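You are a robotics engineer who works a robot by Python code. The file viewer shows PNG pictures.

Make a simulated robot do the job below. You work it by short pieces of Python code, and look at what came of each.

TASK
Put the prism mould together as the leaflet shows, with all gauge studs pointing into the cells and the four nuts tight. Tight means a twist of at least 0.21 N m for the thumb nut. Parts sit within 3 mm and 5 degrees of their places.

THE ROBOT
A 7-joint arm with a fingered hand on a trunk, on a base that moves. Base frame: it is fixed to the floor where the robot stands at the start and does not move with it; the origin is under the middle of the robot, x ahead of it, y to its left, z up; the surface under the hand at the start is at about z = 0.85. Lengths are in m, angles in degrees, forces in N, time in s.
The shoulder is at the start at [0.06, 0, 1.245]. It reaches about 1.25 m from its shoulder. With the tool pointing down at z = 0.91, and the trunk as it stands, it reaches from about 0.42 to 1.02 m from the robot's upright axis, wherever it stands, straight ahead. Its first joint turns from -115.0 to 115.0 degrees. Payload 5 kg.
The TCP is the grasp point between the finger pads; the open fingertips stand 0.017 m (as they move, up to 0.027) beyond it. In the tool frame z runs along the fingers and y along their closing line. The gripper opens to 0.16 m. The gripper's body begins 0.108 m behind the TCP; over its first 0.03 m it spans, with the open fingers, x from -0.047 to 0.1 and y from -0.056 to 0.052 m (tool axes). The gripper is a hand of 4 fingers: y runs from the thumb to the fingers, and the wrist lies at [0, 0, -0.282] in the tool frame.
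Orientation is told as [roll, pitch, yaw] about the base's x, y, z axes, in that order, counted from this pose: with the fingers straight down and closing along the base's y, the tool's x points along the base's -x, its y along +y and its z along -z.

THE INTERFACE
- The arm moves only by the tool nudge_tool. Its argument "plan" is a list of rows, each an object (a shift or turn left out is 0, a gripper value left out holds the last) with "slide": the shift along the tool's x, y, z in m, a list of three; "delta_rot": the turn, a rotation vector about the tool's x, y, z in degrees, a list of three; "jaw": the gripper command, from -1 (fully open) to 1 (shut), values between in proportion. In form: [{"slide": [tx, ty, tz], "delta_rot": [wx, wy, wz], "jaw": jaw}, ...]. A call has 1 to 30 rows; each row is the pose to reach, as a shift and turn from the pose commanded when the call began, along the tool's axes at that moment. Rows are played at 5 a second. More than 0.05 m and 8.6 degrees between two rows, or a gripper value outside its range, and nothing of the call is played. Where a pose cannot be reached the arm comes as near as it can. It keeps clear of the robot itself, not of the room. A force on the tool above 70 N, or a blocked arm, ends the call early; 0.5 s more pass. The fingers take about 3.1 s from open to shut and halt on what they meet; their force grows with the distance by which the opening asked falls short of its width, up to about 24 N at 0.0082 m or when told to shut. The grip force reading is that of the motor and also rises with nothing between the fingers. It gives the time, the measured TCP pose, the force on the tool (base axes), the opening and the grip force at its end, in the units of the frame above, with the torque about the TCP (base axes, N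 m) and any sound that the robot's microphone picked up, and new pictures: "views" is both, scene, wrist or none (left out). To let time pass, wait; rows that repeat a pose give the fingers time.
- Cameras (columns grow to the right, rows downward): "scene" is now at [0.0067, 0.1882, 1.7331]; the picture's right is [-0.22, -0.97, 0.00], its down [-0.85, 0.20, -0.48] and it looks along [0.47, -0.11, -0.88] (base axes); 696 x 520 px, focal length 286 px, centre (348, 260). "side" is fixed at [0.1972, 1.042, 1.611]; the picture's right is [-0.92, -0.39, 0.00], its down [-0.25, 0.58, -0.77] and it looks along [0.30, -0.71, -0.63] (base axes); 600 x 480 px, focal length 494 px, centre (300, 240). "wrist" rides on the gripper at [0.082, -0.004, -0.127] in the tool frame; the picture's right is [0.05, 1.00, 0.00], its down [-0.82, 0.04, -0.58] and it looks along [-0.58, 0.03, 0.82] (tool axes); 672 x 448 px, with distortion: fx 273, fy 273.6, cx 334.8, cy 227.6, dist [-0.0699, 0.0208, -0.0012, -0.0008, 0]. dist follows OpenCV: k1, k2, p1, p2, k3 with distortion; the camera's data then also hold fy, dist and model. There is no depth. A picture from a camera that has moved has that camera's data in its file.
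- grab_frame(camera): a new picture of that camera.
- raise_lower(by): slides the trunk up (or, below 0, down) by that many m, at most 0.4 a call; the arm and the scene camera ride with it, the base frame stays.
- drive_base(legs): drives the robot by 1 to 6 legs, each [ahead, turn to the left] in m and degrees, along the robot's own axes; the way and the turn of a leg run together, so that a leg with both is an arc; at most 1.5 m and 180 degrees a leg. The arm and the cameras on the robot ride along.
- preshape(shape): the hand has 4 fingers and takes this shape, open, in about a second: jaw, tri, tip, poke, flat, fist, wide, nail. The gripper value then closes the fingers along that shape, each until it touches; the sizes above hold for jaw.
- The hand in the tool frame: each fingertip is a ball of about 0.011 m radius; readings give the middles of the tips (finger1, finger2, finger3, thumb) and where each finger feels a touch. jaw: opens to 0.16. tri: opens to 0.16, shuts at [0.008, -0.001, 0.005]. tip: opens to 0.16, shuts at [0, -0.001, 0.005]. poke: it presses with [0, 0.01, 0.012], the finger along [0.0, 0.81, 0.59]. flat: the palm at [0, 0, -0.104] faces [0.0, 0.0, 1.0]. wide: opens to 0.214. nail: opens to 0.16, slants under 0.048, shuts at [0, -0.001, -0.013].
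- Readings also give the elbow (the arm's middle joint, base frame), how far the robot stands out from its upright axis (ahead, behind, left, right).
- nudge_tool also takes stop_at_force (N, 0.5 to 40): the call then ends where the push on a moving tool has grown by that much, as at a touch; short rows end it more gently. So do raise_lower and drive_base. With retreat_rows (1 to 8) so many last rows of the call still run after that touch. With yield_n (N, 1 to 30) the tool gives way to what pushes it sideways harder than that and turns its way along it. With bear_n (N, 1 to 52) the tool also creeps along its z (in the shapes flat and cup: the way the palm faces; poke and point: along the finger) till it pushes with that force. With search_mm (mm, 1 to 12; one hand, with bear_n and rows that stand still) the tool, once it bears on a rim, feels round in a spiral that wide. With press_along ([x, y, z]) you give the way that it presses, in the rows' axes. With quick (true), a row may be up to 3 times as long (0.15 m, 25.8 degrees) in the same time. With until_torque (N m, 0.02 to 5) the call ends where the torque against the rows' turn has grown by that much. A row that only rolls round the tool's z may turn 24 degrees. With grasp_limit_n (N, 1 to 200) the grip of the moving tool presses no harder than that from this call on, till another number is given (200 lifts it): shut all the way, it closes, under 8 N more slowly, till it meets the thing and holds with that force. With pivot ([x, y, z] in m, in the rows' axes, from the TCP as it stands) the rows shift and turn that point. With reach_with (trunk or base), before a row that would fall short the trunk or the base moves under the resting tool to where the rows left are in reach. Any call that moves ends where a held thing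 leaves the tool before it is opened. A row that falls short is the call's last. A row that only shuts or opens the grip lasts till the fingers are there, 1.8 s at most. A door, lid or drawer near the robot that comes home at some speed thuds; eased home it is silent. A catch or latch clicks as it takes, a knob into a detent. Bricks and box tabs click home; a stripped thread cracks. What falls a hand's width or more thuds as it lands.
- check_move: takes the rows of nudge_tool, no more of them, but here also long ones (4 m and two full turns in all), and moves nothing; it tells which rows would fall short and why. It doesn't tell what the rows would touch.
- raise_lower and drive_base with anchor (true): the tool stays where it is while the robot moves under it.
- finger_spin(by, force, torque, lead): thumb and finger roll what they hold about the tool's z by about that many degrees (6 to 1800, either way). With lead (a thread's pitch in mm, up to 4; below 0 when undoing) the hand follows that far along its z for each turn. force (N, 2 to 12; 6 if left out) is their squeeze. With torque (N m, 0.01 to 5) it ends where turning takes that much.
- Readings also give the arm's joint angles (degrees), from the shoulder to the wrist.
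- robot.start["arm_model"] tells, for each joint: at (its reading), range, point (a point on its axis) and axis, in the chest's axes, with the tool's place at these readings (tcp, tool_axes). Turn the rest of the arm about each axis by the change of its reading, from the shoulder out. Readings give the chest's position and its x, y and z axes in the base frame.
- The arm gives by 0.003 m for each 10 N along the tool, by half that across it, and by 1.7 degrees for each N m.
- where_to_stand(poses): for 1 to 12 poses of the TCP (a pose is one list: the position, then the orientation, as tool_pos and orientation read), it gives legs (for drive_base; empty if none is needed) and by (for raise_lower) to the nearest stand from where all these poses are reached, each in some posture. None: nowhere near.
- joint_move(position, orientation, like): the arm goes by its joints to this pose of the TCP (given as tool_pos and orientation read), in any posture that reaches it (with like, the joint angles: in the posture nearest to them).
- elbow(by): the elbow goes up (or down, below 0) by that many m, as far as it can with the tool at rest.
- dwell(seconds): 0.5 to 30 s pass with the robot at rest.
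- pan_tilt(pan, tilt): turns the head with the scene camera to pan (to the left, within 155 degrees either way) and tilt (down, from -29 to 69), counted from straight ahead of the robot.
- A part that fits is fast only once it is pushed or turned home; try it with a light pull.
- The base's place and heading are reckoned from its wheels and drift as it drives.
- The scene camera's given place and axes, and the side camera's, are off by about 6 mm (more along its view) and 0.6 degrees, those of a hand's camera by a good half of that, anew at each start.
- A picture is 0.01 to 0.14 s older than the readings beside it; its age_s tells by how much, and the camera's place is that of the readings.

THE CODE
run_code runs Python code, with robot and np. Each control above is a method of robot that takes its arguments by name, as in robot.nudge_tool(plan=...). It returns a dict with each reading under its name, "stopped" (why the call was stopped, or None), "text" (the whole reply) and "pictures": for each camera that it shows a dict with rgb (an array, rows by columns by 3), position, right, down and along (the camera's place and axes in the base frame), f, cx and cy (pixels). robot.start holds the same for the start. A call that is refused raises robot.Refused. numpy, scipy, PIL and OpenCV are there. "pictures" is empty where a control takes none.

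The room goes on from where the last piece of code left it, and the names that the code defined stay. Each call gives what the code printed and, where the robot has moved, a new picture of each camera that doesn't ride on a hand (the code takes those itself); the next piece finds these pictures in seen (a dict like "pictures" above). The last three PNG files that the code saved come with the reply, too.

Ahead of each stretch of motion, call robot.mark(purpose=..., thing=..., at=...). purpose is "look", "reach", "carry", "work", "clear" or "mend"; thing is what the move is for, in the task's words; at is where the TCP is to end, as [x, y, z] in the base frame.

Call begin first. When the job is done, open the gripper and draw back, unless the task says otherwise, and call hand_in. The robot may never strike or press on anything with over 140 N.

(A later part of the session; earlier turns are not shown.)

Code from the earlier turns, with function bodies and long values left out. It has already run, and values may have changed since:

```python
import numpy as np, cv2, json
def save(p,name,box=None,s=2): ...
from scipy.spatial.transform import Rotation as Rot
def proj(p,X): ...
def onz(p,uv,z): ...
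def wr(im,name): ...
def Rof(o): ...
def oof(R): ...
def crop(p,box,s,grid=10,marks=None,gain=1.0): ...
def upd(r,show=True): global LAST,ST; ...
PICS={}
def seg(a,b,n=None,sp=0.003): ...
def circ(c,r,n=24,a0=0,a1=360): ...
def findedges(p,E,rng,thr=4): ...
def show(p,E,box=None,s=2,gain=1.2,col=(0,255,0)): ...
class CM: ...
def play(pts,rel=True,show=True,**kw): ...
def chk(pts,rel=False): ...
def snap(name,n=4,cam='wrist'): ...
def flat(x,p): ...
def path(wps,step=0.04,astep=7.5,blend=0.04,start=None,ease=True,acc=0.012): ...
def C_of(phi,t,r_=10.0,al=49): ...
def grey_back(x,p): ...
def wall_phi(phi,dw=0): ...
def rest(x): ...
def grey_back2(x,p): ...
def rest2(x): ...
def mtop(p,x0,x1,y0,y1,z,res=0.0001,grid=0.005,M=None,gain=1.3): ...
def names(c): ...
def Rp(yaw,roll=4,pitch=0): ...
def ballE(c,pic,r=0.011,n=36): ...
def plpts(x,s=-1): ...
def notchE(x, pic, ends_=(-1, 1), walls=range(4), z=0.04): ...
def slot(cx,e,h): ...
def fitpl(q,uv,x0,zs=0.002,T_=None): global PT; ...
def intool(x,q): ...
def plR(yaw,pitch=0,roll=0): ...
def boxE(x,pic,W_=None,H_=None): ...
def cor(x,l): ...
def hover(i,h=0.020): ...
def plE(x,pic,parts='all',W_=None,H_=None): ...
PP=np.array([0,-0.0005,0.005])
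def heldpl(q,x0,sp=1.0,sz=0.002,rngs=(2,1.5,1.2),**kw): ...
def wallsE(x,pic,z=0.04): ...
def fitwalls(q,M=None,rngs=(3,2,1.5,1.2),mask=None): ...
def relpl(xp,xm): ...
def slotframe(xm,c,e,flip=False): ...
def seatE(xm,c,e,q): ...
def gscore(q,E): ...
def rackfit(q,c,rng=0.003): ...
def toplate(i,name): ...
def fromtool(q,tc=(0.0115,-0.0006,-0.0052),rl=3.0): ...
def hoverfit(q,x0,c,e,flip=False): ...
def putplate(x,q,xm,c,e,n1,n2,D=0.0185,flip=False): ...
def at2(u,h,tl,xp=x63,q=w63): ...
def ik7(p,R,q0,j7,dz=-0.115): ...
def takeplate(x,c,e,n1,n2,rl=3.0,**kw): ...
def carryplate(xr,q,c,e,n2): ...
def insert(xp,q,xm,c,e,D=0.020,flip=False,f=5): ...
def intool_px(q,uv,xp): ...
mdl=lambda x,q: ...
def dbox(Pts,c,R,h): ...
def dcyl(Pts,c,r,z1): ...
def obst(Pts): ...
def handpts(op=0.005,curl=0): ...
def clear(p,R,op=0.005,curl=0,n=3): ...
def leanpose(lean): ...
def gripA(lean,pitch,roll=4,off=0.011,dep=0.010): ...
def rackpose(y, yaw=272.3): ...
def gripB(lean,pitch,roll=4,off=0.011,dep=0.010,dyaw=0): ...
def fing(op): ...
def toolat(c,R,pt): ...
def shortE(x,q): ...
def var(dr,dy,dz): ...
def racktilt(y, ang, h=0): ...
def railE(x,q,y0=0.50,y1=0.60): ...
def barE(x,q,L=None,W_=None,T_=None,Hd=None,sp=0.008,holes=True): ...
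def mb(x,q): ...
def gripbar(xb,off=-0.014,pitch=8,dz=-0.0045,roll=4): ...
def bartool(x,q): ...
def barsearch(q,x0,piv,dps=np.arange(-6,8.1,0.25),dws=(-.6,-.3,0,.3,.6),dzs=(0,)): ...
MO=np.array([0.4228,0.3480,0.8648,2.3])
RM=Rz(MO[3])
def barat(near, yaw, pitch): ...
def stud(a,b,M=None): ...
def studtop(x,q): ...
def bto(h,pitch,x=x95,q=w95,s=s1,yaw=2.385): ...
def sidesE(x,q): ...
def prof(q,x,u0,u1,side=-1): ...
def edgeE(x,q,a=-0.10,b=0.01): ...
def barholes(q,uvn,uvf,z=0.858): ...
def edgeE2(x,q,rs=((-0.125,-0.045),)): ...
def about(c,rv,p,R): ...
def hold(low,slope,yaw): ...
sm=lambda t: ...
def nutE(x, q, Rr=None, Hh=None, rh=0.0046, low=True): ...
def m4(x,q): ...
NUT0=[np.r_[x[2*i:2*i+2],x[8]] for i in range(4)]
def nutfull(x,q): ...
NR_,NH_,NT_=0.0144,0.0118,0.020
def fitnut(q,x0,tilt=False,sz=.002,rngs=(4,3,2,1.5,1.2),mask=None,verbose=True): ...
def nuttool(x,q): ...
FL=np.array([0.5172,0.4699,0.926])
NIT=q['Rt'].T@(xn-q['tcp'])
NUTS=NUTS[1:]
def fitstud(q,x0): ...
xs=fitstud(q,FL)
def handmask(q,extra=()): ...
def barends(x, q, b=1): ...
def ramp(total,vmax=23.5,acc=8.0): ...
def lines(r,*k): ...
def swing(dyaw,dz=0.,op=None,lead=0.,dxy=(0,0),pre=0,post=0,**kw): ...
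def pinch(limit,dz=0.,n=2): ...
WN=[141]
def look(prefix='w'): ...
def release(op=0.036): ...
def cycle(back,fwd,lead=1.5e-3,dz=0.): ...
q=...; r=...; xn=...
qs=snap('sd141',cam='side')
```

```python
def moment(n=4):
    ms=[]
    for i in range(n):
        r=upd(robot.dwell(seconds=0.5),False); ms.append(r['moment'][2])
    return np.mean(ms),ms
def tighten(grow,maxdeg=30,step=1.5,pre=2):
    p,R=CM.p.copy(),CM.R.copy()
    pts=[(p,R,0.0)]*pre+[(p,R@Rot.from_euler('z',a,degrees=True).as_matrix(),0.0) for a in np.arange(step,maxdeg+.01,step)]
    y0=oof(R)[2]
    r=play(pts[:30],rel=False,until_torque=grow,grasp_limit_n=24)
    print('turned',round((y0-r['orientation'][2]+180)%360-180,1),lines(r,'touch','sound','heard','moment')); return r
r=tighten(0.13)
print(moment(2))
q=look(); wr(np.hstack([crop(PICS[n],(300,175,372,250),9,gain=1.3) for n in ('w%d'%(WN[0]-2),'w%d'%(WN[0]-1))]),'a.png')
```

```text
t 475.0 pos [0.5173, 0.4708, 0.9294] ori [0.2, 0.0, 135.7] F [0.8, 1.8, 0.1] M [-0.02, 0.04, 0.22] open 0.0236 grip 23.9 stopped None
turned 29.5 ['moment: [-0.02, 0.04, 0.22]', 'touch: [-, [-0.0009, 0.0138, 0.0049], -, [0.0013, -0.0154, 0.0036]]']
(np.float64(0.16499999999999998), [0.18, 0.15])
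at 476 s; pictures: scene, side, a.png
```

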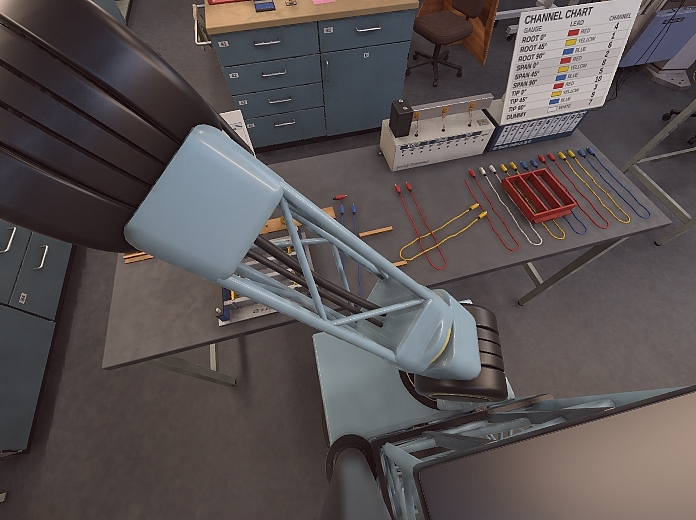

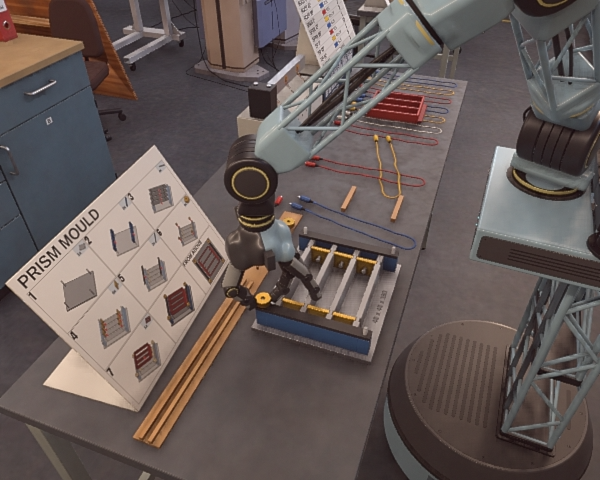

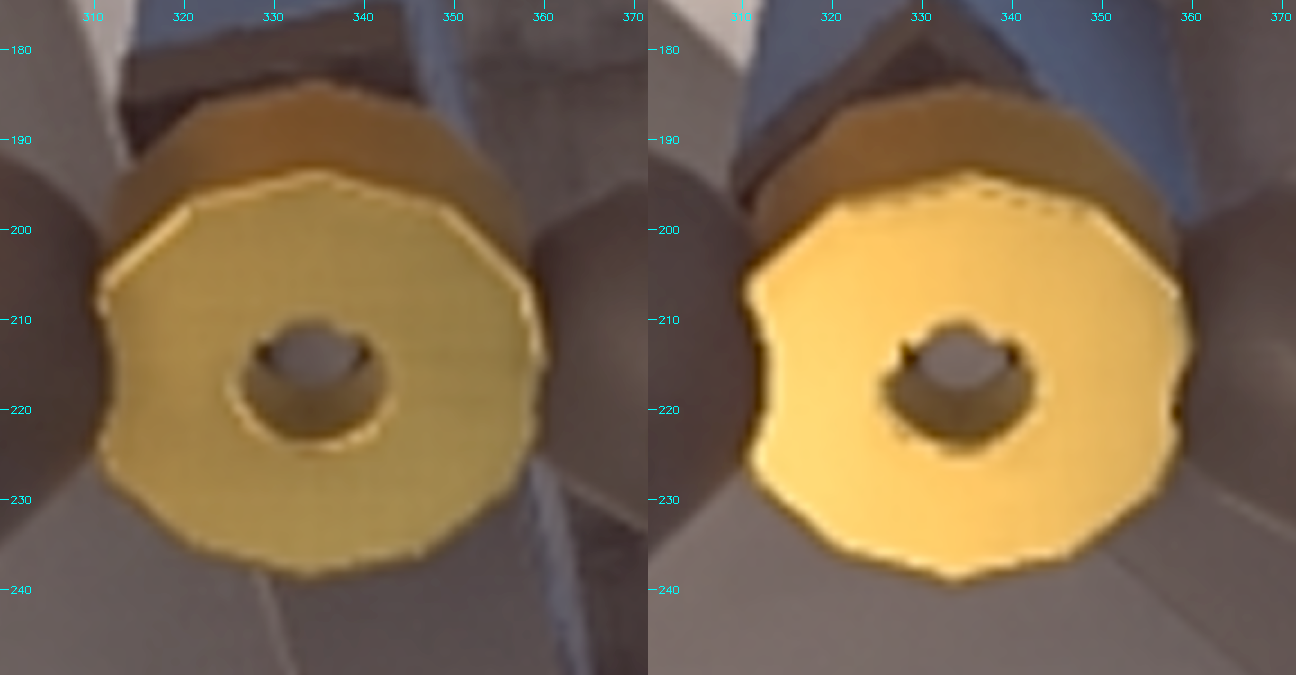

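```python
r=tighten(0.13,maxdeg=16,step=2,pre=0); print(lines(r,'joint'))
print(moment(2))
q=look(); wr(np.hstack([crop(PICS[n],(300,175,372,250),9,gain=1.0) for n in ('w%d'%(WN[0]-2),'w%d'%(WN[0]-1))]),'a.png')
```

```text
t 478.2 pos [0.5174, 0.4709, 0.9292] ori [0.2, 0.0, 127.4] F [-0.5, -0.6, 1.1] M [-0.05, 0.02, 0.21] open 0.0237 grip 23.7 stopped stopped in row 5: the torque grew by the amount asked; the commanded pose is now the measured one
turned 7.9 ['moment: [-0.05, 0.02, 0.21]', 'touch: [-, [-0.0013, 0.0143, 0.0064], -, [0.0023, -0.015, 0.0027]]']
['joint angles: [-73.4, 39.3, -37.1, 103.8, 31.1, 47.7, 163.4]', "joints allow a turn about the tool's z of: [30.0, -360.0]"]
(np.float64(0.175), [0.17, 0.18])
at 479 s; pictures: scene, side, a.png
```

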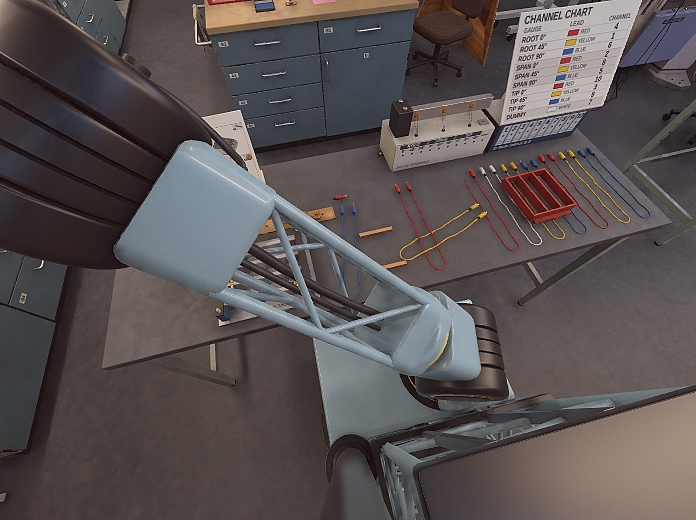

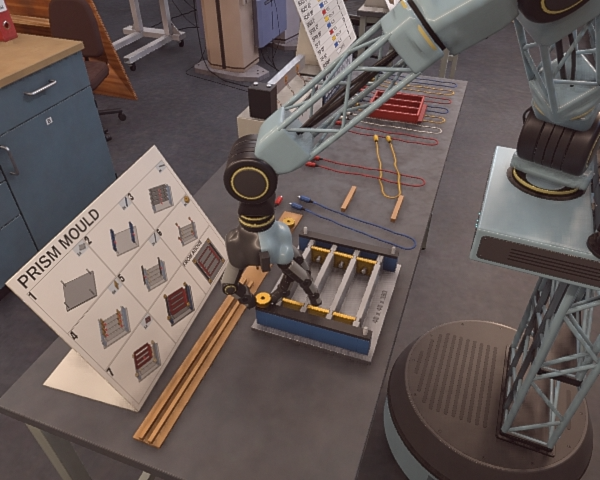

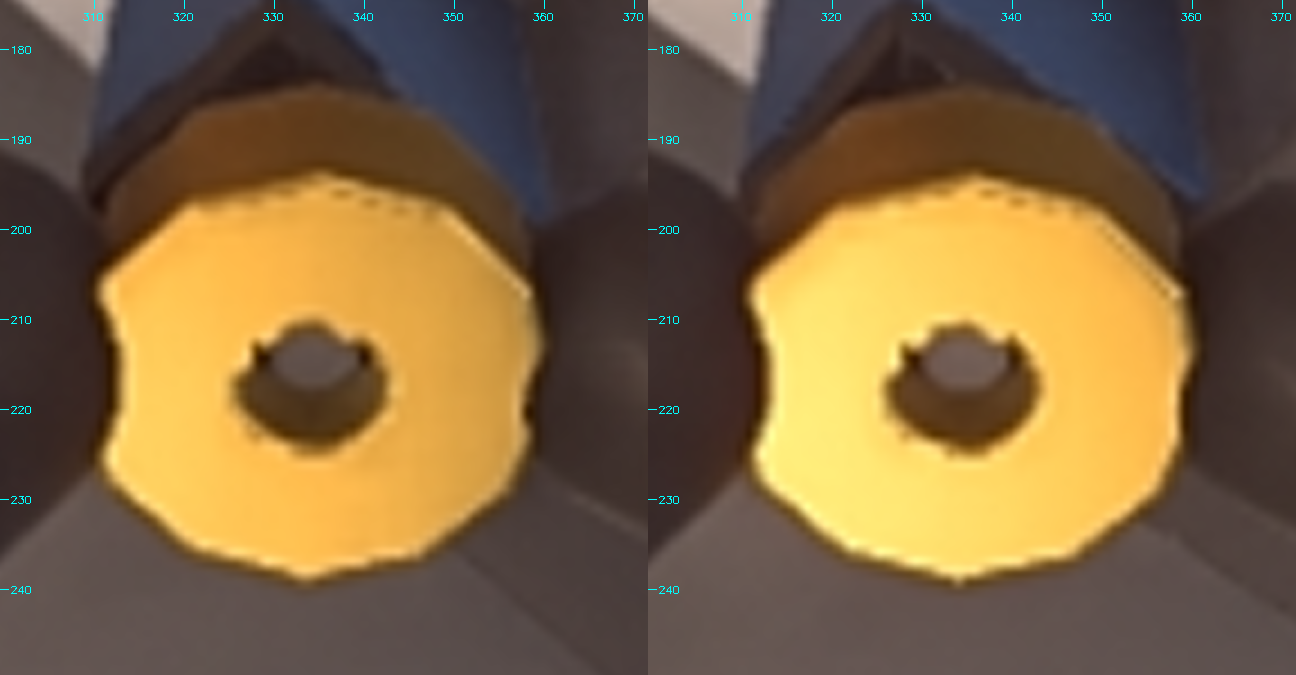

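```python
release(); r=swing(260,op=0.036,dz=-0.0003)
r=pinch(24,n=3)
r=tighten(0.33,maxdeg=27,step=1.5,pre=1); print(lines(r,'joint'))
q=look(); xn=fitnut(q,xn[:3]); nuttool(xn,q); wr(crop(q,(300,175,372,250),9,gain=1.0),'a.png')
```

```text
t 484.3 pos [0.5156, 0.4712, 0.9307] ori [-0.1, 0.1, 27.3] F [1.1, 1.2, 0.1] M [-0.01, 0.0, -0.02] open 0.0362 grip 0.1 stopped None
t 486.5 pos [0.5156, 0.4705, 0.9297] ori [0.1, 0.0, 27.2] F [-2.8, 1.8, -0.2] M [0.05, 0.05, 0.12] open 0.0257 grip 24.1 stopped None
t 490.6 pos [0.5155, 0.4707, 0.9301] ori [0.2, -0.2, 0.3] F [-0.1, 2.2, 0.1] M [0.09, -0.01, 0.21] open 0.0244 grip 23.9 stopped None
turned 26.9 ['moment: [0.09, -0.01, 0.21]', 'touch: [-, [0.0003, 0.0143, 0.0057], -, [-0.0003, -0.0133, 0.003]]']
['joint angles: [-30.1, 35.1, 20.8, 104.2, -17.2, 43.5, -30.4]', "joints allow a turn about the tool's z of: [260.0, -180.0]"]
fit [0.5153 0.4705 0.9337] 
 sd [0.0004 0.0001 0.0006] n 43 med 0.18 inl 0.95
nut top in tool [ 0.4 -0.7 -3.1] tips below top [8.8 6.5]
at 491 s; pictures: scene, side, a.png
```

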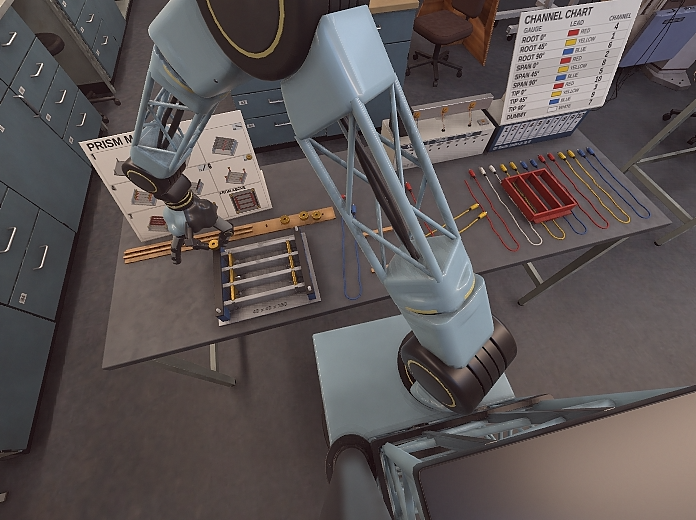

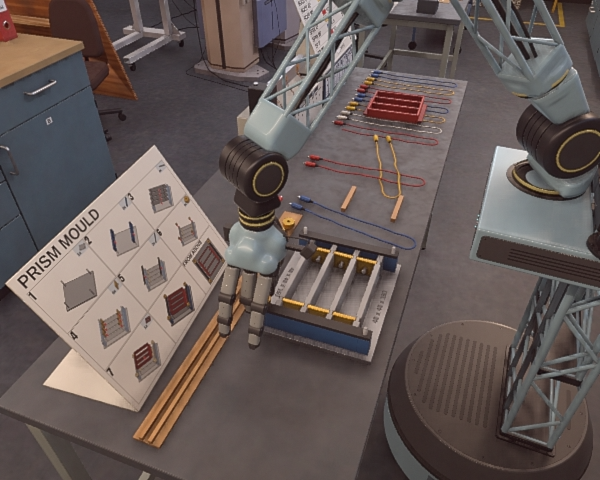

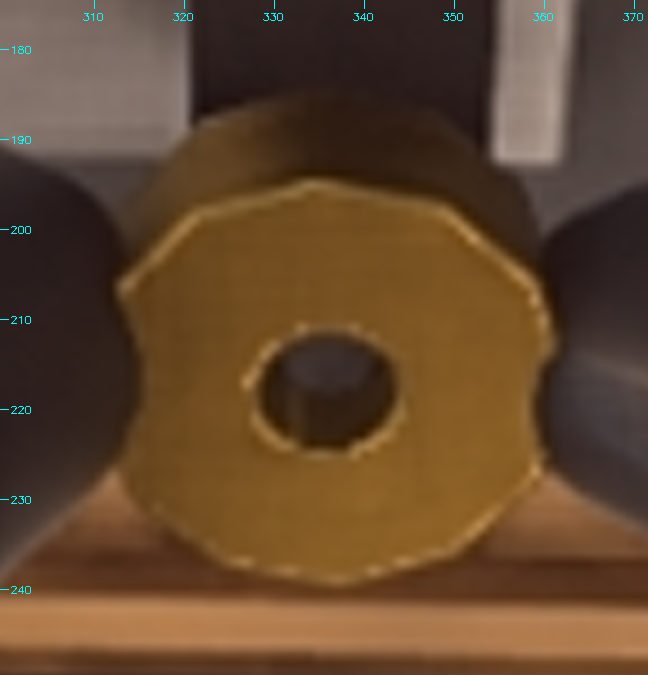

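```python
print(moment(2))
qa=look()
r=tighten(0.10,maxdeg=10,step=1.0,pre=0)
print(moment(2))
q=look(); wr(np.hstack([crop(a,(300,175,372,250),9,gain=1.4) for a in (qa,q)]),'a.png')
```

```text
(np.float64(0.20500000000000002), [0.21, 0.2])
t 495.5 pos [0.5157, 0.4708, 0.93] ori [0.2, 0.0, -8.5] F [0.0, 0.2, -1.0] M [0.09, 0.03, 0.24] open 0.0248 grip 24.0 stopped stopped in row 10: the torque grew by the amount asked; the commanded pose is now the measured one
turned 8.7 ['moment: [0.09, 0.03, 0.24]', 'touch: [-, [-0.0006, 0.0139, 0.0055], -, [-0.0005, -0.0142, 0.0034]]']
(np.float64(0.20500000000000002), [0.21, 0.2])
at 497 s; pictures: scene, side, a.png
```

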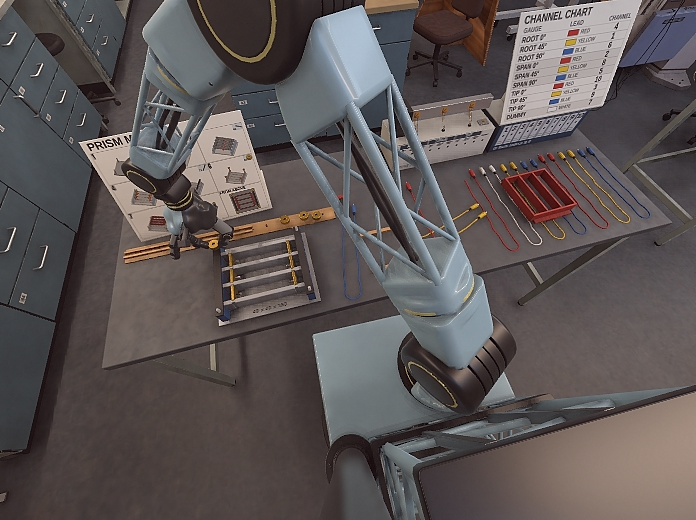

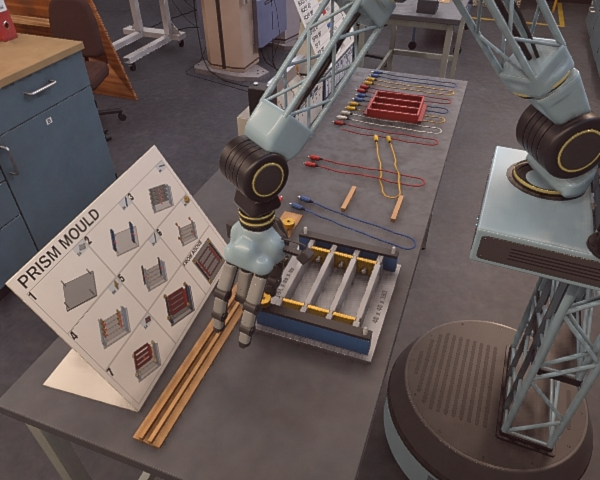

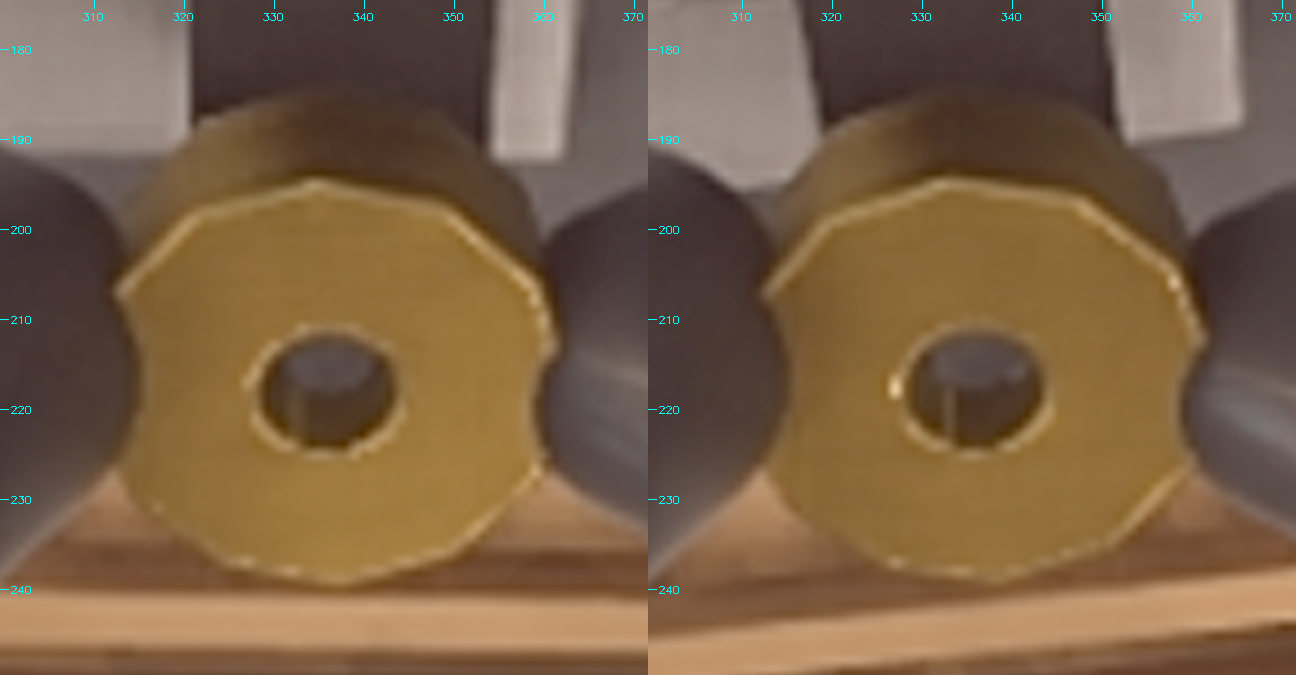

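```python
def nutangle(q,x):
    # direction of the corners of the twelve-sided head, in the base frame, modulo 30 deg
    def poly(a,R=0.0147):
        t=np.radians(a+30*np.arange(13)); V=np.c_[x[0]+R*np.cos(t),x[1]+R*np.sin(t),np.full(13,x[2])]
        return np.vstack([seg(V[i],V[i+1],n=5) for i in range(12)])
    E0=circ(x[:3],0.0144,180); e,n,ok=findedges(q,E0,2.0,3); Pw=onz(q,e,x[2])-x[:3]
    t=np.arctan2(Pw[:,1],Pw[:,0]); rr=np.hypot(Pw[:,0],Pw[:,1])
    ty=q['Rt'][:,1]; ok&=abs(np.cos(t)*ty[0]+np.sin(t)*ty[1])<0.85
    A=np.c_[np.ones(180),np.cos(t),np.sin(t),np.cos(2*t),np.sin(2*t),np.cos(3*t),np.sin(3*t),np.cos(12*t),np.sin(12*t)][ok]
    c=np.linalg.lstsq(A,rr[ok],rcond=None)[0]
    return round(np.degrees(np.arctan2(c[-1],c[-2]))/12%30,1),round(np.hypot(c[-1],c[-2])*1000,2)
for n in range(140,WN[0]):
    a=PICS['w%d'%n]; xx=fitnut(a,a['tcp']+a['Rt']@[0,-0.001,-0.002],verbose=False); print(n,oof(a['Rt'])[2].round(1),nutangle(a,xx))
for k in range(2):
    r=tighten(0.25,maxdeg=10,step=2.0,pre=0)
    q=look(); xn=fitnut(q,xn[:3],verbose=False); print(oof(q['Rt'])[2].round(1),nutangle(q,xn))
print(moment(2))
```

```text
140 165.0 (np.float64(9.7), np.float64(0.19))
141 165.1 (np.float64(4.7), np.float64(0.17))
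142 164.8 (np.float64(14.6), np.float64(0.2))
143 165.7 (np.float64(17.2), np.float64(0.21))
144 135.7 (np.float64(17.1), np.float64(0.19))
145 127.3 (np.float64(8.8), np.float64(0.17))
146 0.3 (np.float64(6.0), np.float64(0.2))
147 0.4 (np.float64(6.0), np.float64(0.28))
148 -8.4 (np.float64(2.1), np.float64(0.26))
t 498.4 pos [0.5156, 0.4707, 0.9302] ori [0.3, 0.3, -18.2] F [-0.1, 2.2, 0.4] M [0.08, 0.05, 0.36] open 0.0248 grip 24.4 stopped None
turned 9.7 ['moment: [0.08, 0.05, 0.36]', 'touch: [-, [-0.0011, 0.0137, 0.0058], -, [0.0008, -0.0133, 0.0037]]']
-18.2 (np.float64(26.8), np.float64(0.19))
t 499.8 pos [0.5155, 0.4707, 0.9302] ori [0.5, 0.1, -28.0] F [1.2, 3.2, 0.9] M [0.1, -0.03, 0.35] open 0.0249 grip 24.1 stopped None
turned 9.6 ['moment: [0.1, -0.03, 0.35]', 'touch: [-, [-0.0007, 0.0151, 0.0059], -, [0.0005, -0.0138, 0.0026]]']
-28.0 (np.float64(18.6), np.float64(0.2))
(np.float64(0.375), [0.4, 0.35])
at 501 s; pictures: scene, side
```

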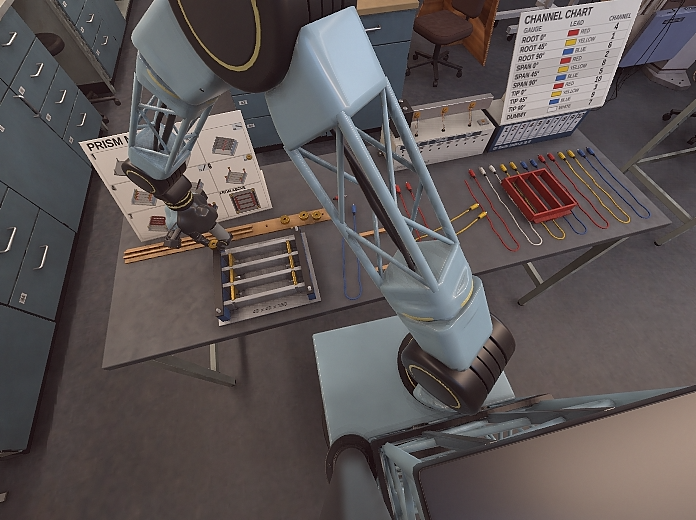

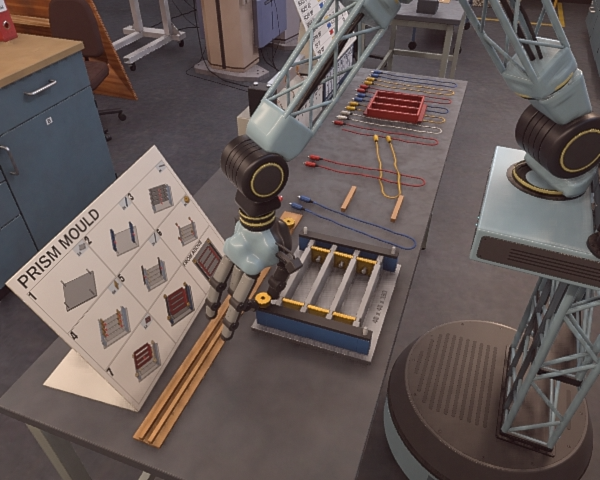

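```python
DONE=[FL[:2]]
_obst0=obst
def obst(Pts):
    D=_obst0(Pts); M=lambda v:MO[:3]+RM@np.array(v)
    if len(NUTS): D['nut']=np.min([dcyl(Pts,n,.0147,.878) for n in NUTS],0)
    D['bar']=np.min([dbox(Pts,M([0,e*.118,.044]),RM,[.112,.01,.004]) for e in (-1,1)],0)
    if len(DONE): D['fitted']=np.min([dcyl(Pts,n,.0147,.934) for n in DONE],0)
    return D
robot.mark(purpose='clear',thing='first brass thumb nut',at=[0.52,0.465,0.965])
release(0.038)
xn=NUT0[1].copy(); xn[2]=0.8778; Rn=Rof([1.0,0,2.3])
pg=xn+[0,0,-0.0055]-Rn@PP; pa=pg+Rn@[0,0.002,0]
p,R=CM.p.copy(),CM.R.copy()
pts=path([(p+[0,0,0.04],R,0.038),([0.59,0.30,0.97],Rn,0.035),(pa+[0,0,0.02],Rn,0.035)],step=0.036,blend=0.03,start=(p,R))
print(len(pts),chk(pts),[clear(a,b,0.038,0.3,1)[0] for a,b,_ in pts],clear(pa,Rn,0.035,0,3))
robot.mark(purpose='reach',thing='second brass thumb nut',at=pg.round(4).tolist())
r=play(pts+[pts[-1]],rel=False)
q=look(); save(q,'a.png',s=2); xn=fitnut(q,xn,sz=.0005); nuttool(xn,q)
```

```text
13 every row is in reach [(3.8, 'fitted', 0), (11.2, 'fitted', 0), (17.7, 'fitted', 0), (21.0, 'fitted', 0), (30.4, 'fitted', 0), (46.0, 'fitted', 45), (40.3, 'fitted', 45), (46.2, 'fitted', 45), (52.5, 'fitted', 45), (56.4, 'bar', 15), (32.4, 'nut', 15), (14.8, 'nut', 15), (8.9, 'nut', 15)] [(0.8, 'nut', 15), (10.8, 'table', 0), (24.9, 'rail', 30)]
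t 505.8 pos [0.6033, 0.2696, 0.8973] ori [0.5, 0.1, 2.0] F [0.5, 0.4, 0.2] M [0.02, 0.0, -0.02] open 0.0354 grip 0.0 stopped None
fit [0.6041 0.269  0.878 ] 
 sd [0.0002 0.0001 0.0004] n 61 med 0.24 inl 0.85
nut top in tool [-0.6 -2.6 21.3] tips below top [-16.  -16.5]
at 506 s; pictures: scene, side, a.png
```

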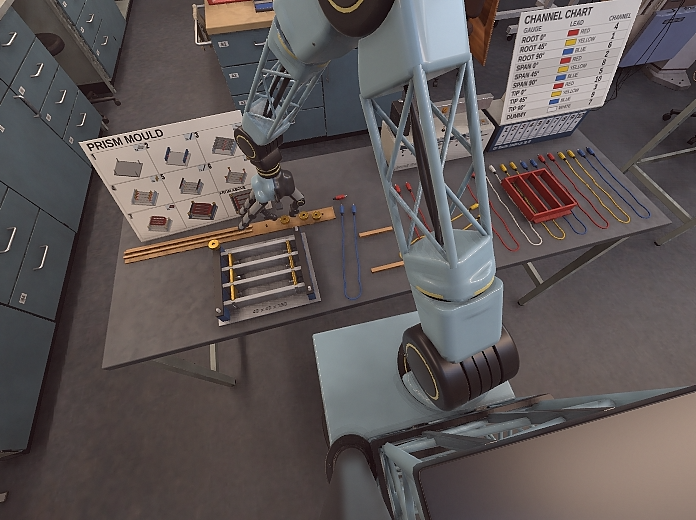

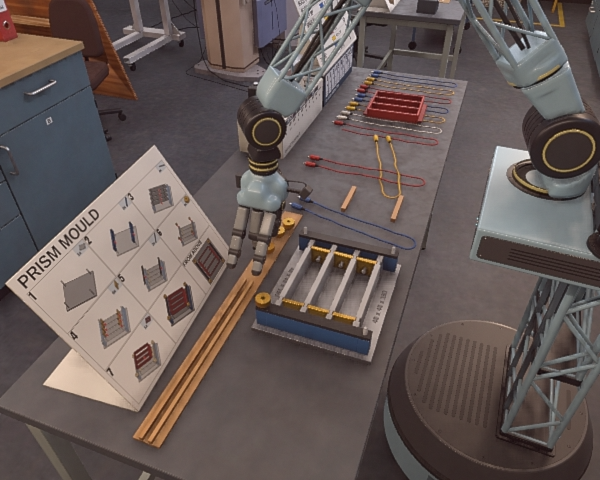

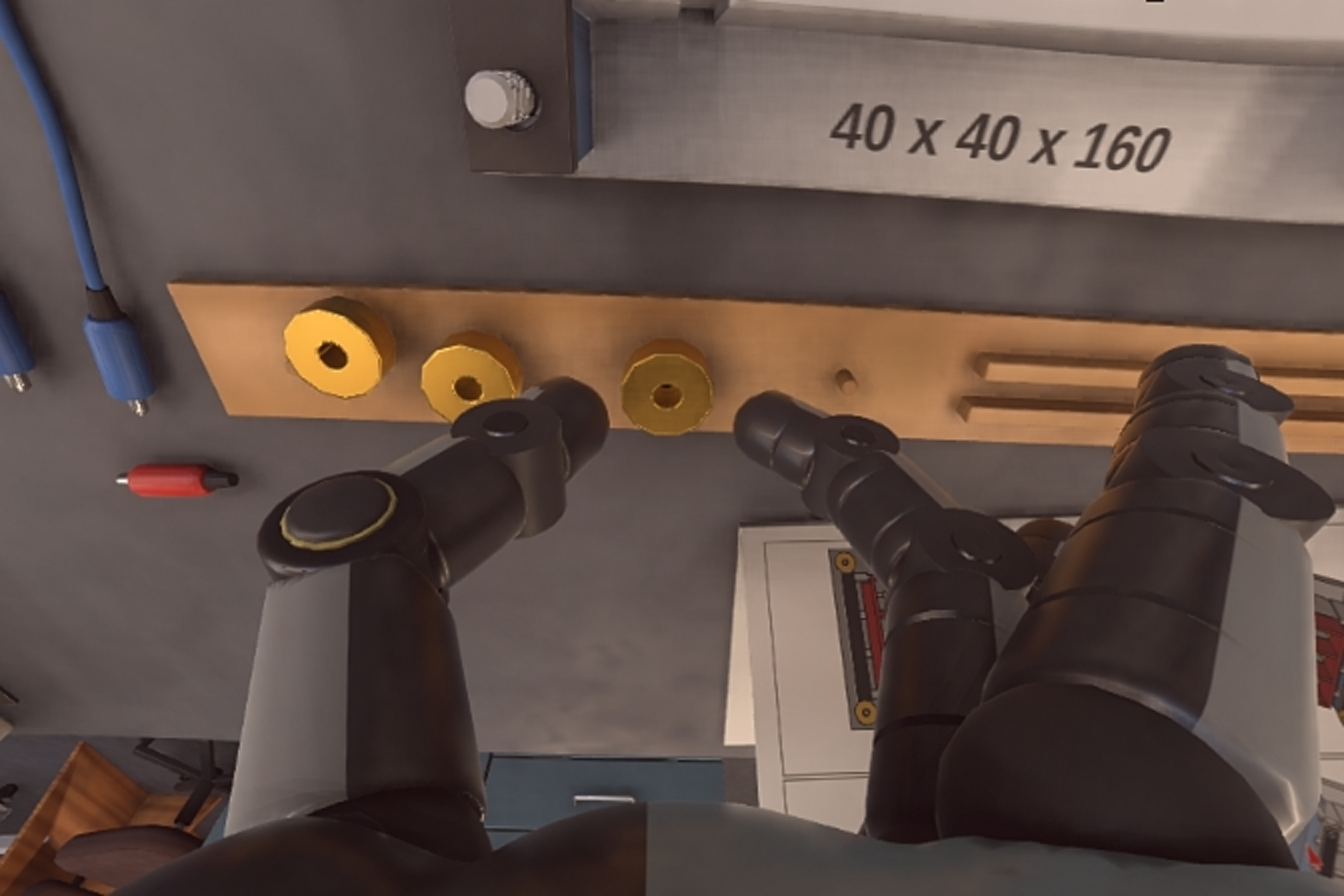

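```python
def picknut(q,xn,Rn,side=-0.0022):
    pa=xn[:3]-Rn@[0,side,-0.0008]
    pts=path([(pa,Rn,0.035)],step=0.007,acc=0.004)
    r=play(pts+[pts[-1]],stop_at_force=4); assert not r['stopped']
    q=look(); xn=fitnut(q,xn,sz=.001); nuttool(xn,q)
    p1=xn[:3]-q['Rt']@[0,-0.0008,-0.0009]
    assert np.linalg.norm(p1-q['tcp'])<0.004
    r=play([(p1,q['Rt'],0.0)]*2,grasp_limit_n=18); print(lines(r,'touch'))
    assert r['opening']>0.02
    q=look(); xn=fitnut(q,xn,sz=.001); nuttool(xn,q)
    return q['Rt'].T@(xn-q['tcp'])
def overstud(S):
    global xn,xs
    q=look(); xn=fitnut(q,q['tcp']+q['Rt']@NIT,tilt=True); nuttool(xn,q); xs=fitstud(q,S)
    cb=xn[:3]+plR(0,xn[4]*0.5,xn[3]*0.5)@[0,0,-NT_]; print('collar bottom - stud',((cb-xs)*1000).round(1))
    wr(show(q,np.vstack([nutE(xn,q),studtop(xs,q)]),(280,140,390,245),s=10,gain=1.3),'b.png'); save(q,'a.png',s=2)
    return q,cb
NIT=picknut(q,xn,Rn); NUTS=NUTS[1:]
NLs=np.array([0.3168,0.4614,0.926]); Rv=Rof([0.5,0,2.3])
robot.mark(purpose='carry',thing='second brass thumb nut',at=[0.317,0.462,0.938])
pT=NLs+[0,0,0.025+NT_]-Rv@NIT; p,R=CM.p.copy(),CM.R.copy()
pts=path([(p+[0,0,0.05],R),(np.r_[p[:2]+[-0.04,0.02],0.975],Rv),(pT,Rv)],step=0.036,blend=0.035,acc=0.009,start=(p,R))
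print(len(pts),chk(pts),[clear(a,b,0.026,1,1)[0] for a,b,_ in pts])
r=play(pts+[pts[-1]],rel=False); print(lines(r,'touch','joint'))
q,cb=overstud(NLs)
```

```text
t 507.4 pos [0.6054, 0.2719, 0.8767] ori [1.1, 0.0, 2.0] F [-0.3, 0.5, 0.0] M [0.0, -0.01, 0.01] open 0.0354 grip 0.0 stopped None
fit [0.6025 0.2688 0.8777] 
 sd [0.0003 0.0001 0.0004] n 61 med 0.23 inl 0.92
nut top in tool [ 1.1 -2.4 -1.9] tips below top [6.9 6.9]
t 508.9 pos [0.6039, 0.2692, 0.8752] ori [1.1, -0.1, 2.0] F [-0.9, 0.2, -1.4] M [0.02, 0.03, 0.01] open 0.0251 grip 17.5 stopped None
['touch: [-, [-0.0008, 0.014, 0.0059], -, [0.0008, -0.0142, 0.0036]]']
fit [0.6042 0.2679 0.8783] 
 sd [0.0003 0.0001 0.0005] n 48 med 0.14 inl 0.96
nut top in tool [-1.2 -0.5 -0.7] tips below top [4.8 3.5]
15 every row is in reach [(10.5, 'nut', 16), (23.4, 'nut', 15), (44.2, 'nut', 15), (46.6, 'bar', 15), (46.3, 'stud', 15), (49.8, 'stud', 15), (47.0, 'fitted', 30), (30.2, 'fitted', 30), (30.9, 'fitted', 30), (46.5, 'bar', 30), (50.5, 'bar', 45), (43.3, 'bar', 0), (32.1, 'stud', 0), (29.0, 'stud', 0), (31.0, 'stud', 0)]
t 512.5 pos [0.3159, 0.4618, 0.9706] ori [0.6, 0.0, 2.0] F [-0.1, -0.1, -1.2] M [0.02, 0.03, -0.01] open 0.0249 grip 17.5 stopped None
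['touch: [-, [-0.0012, 0.0137, 0.0045], -, [0.0015, -0.0145, 0.0039]]', 'joint angles: [-38.0, 21.3, 26.7, 122.4, -14.8, 38.7, -17.3]', "joints allow a turn about the tool's z of: [210.0, -200.0]"]
fit [ 0.316   0.4624  0.9729 -0.0938 -0.2561] 
 sd [0.0003 0.0001 0.0006 0.9517 0.6332] n 49 med 0.16 inl 1.0
nut top in tool [-1.3 -0.5 -0.7] tips below top [5.  3.2]
fit [0.317  0.4625 0.926 ] 
 sd [0.0002 0.0001 0.0004] n 32 med 0.23 inl 0.84
collar bottom - stud [-0.9 -0.2 26.8]
at 512 s; pictures: scene, side, b.png, a.png
```

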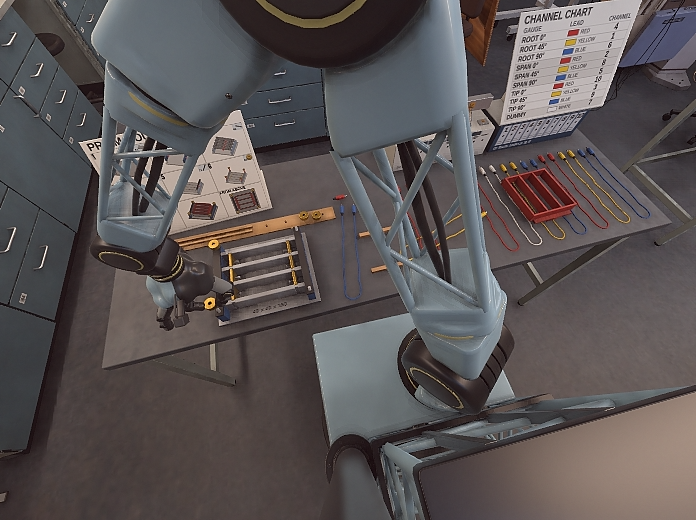

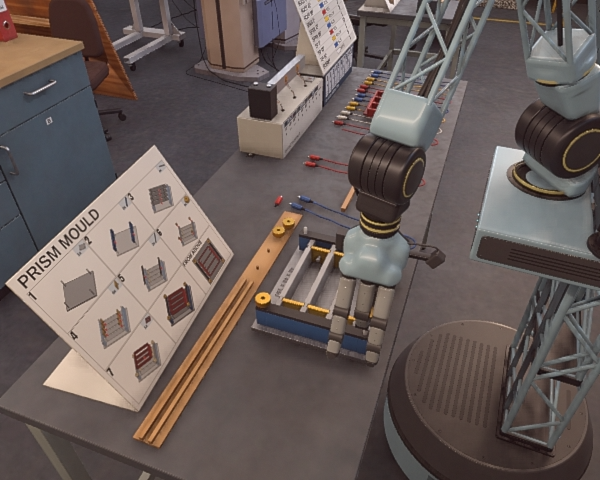

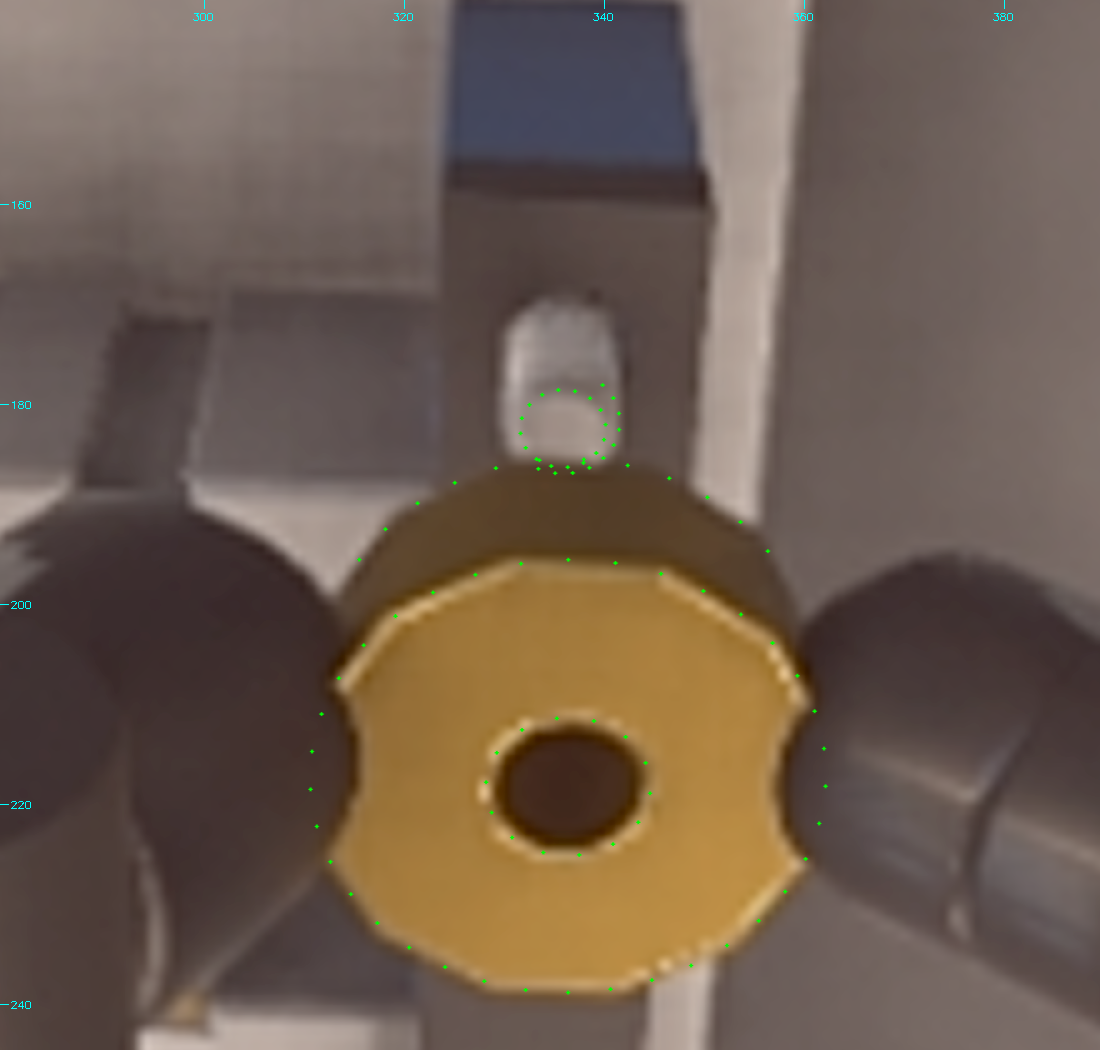

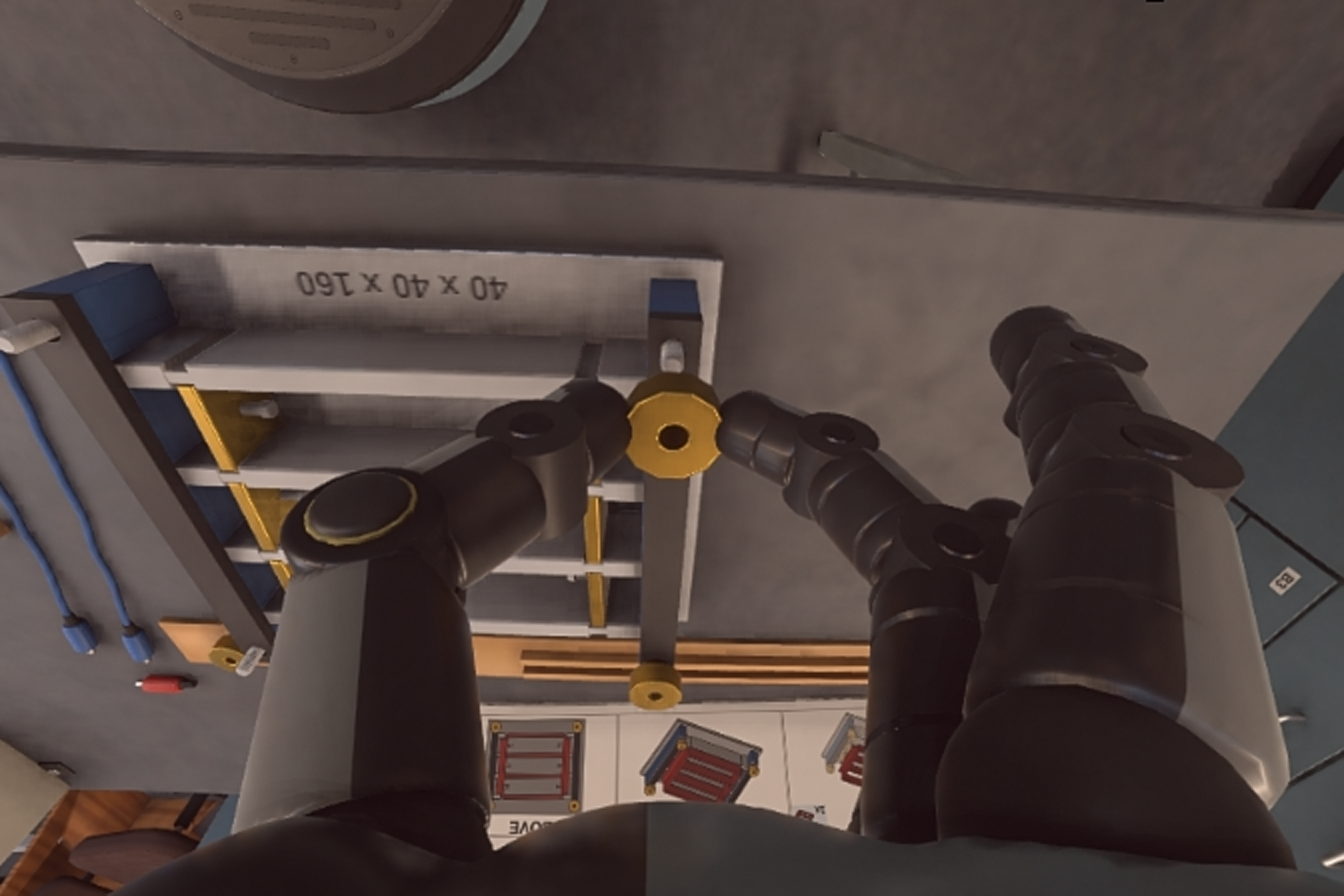

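```python
def refine(q,a,b,xs):
    mk=handmask(q); cv2.circle(mk.view(np.uint8),(336,212),30,1,-1)
    xm=fitwalls(q,mask=mk); S=stud(a,b,xm); S[2]-=0.0004
    x2=fitstud(q,np.r_[onz(q,proj(q,xs),S[2])[:2],S[2]]); print('by walls',S,'seen',x2); return x2
def setnut(q,cb,xs,bias=np.array([-0.0004,0,0]),depth=0.0105):
    p,R=q['tcp'],q['Rt']; d=xs+bias-cb
    pts=[(p+d*[min(1,s*2),min(1,s*2),s],R) for s in (0.1,0.3,0.55,0.75,0.86)]
    r=play(pts,show=False); c=CM.p.copy(); Rc=CM.R.copy(); top=c[2]+d[2]*0.14
    zs=np.r_[np.arange(c[2]-0.001,top-0.002,-0.001),np.arange(top-0.003,top-depth-0.0001,-0.0015)]
    r=play([(np.r_[c[:2],z],Rc) for z in zs]+[(np.r_[c[:2],zs[-1]],Rc)],rel=False,stop_at_force=3.5)
    sank=top-r['tool_pos'][2]; print('collar below stud top',round(sank,4),lines(r,'touch','sound')); return sank,r
xs=refine(q,-1,1,xs); print('collar bottom - stud',((cb-xs)*1000).round(1))
sank,r=setnut(q,cb,xs)
q=look(); save(q,'a.png',s=2); xn=fitnut(q,q['tcp']+q['Rt']@NIT,tilt=True); nuttool(xn,q)
```

```text
fit [ 0.4252  0.3448  0.8611  2.2951  0.0377 -0.029  -0.0005  0.0008  0.0001 -0.0004  0.0002  0.0001 -0.0002 -0.0003] 
 sd [0.0004 0.0003 0.0003 0.1042 0.0969 0.096  0.0003 0.0003 0.0004 0.0004 0.0003 0.0003 0.0003 0.0003] n 110 med 0.31 inl 0.73
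fit [0.3185 0.4627 0.9227] 
 sd [0.0002 0.0001 0.0004] n 32 med 0.29 inl 0.75
by walls [0.3206 0.4587 0.9227] seen [0.3185 0.4627 0.9227]
collar bottom - stud [-2.4 -0.3 30.2]
t 514.7 pos [0.3187, 0.464, 0.9455] ori [0.6, -0.2, 2.0] F [0.1, 0.6, 2.2] M [-0.01, -0.01, 0.0] open 0.0252 grip 17.9 stopped stopped in row 3: the force on the tool changed by as much as was asked; the commanded pose now lies on the row's line, as far along as the tool got
collar below stud top -0.005 ['touch: [-, [-0.0005, 0.0132, 0.005], -, [0.0009, -0.0141, 0.0042]]']
fit [ 0.3193  0.4636  0.9465 -0.0054  0.7352] 
 sd [0.0004 0.0001 0.0006 0.9686 0.6372] n 48 med 0.18 inl 0.94
nut top in tool [-1.3 -0.5 -0.9] tips below top [5.2 3.5]
at 515 s; pictures: scene, side, a.png
```

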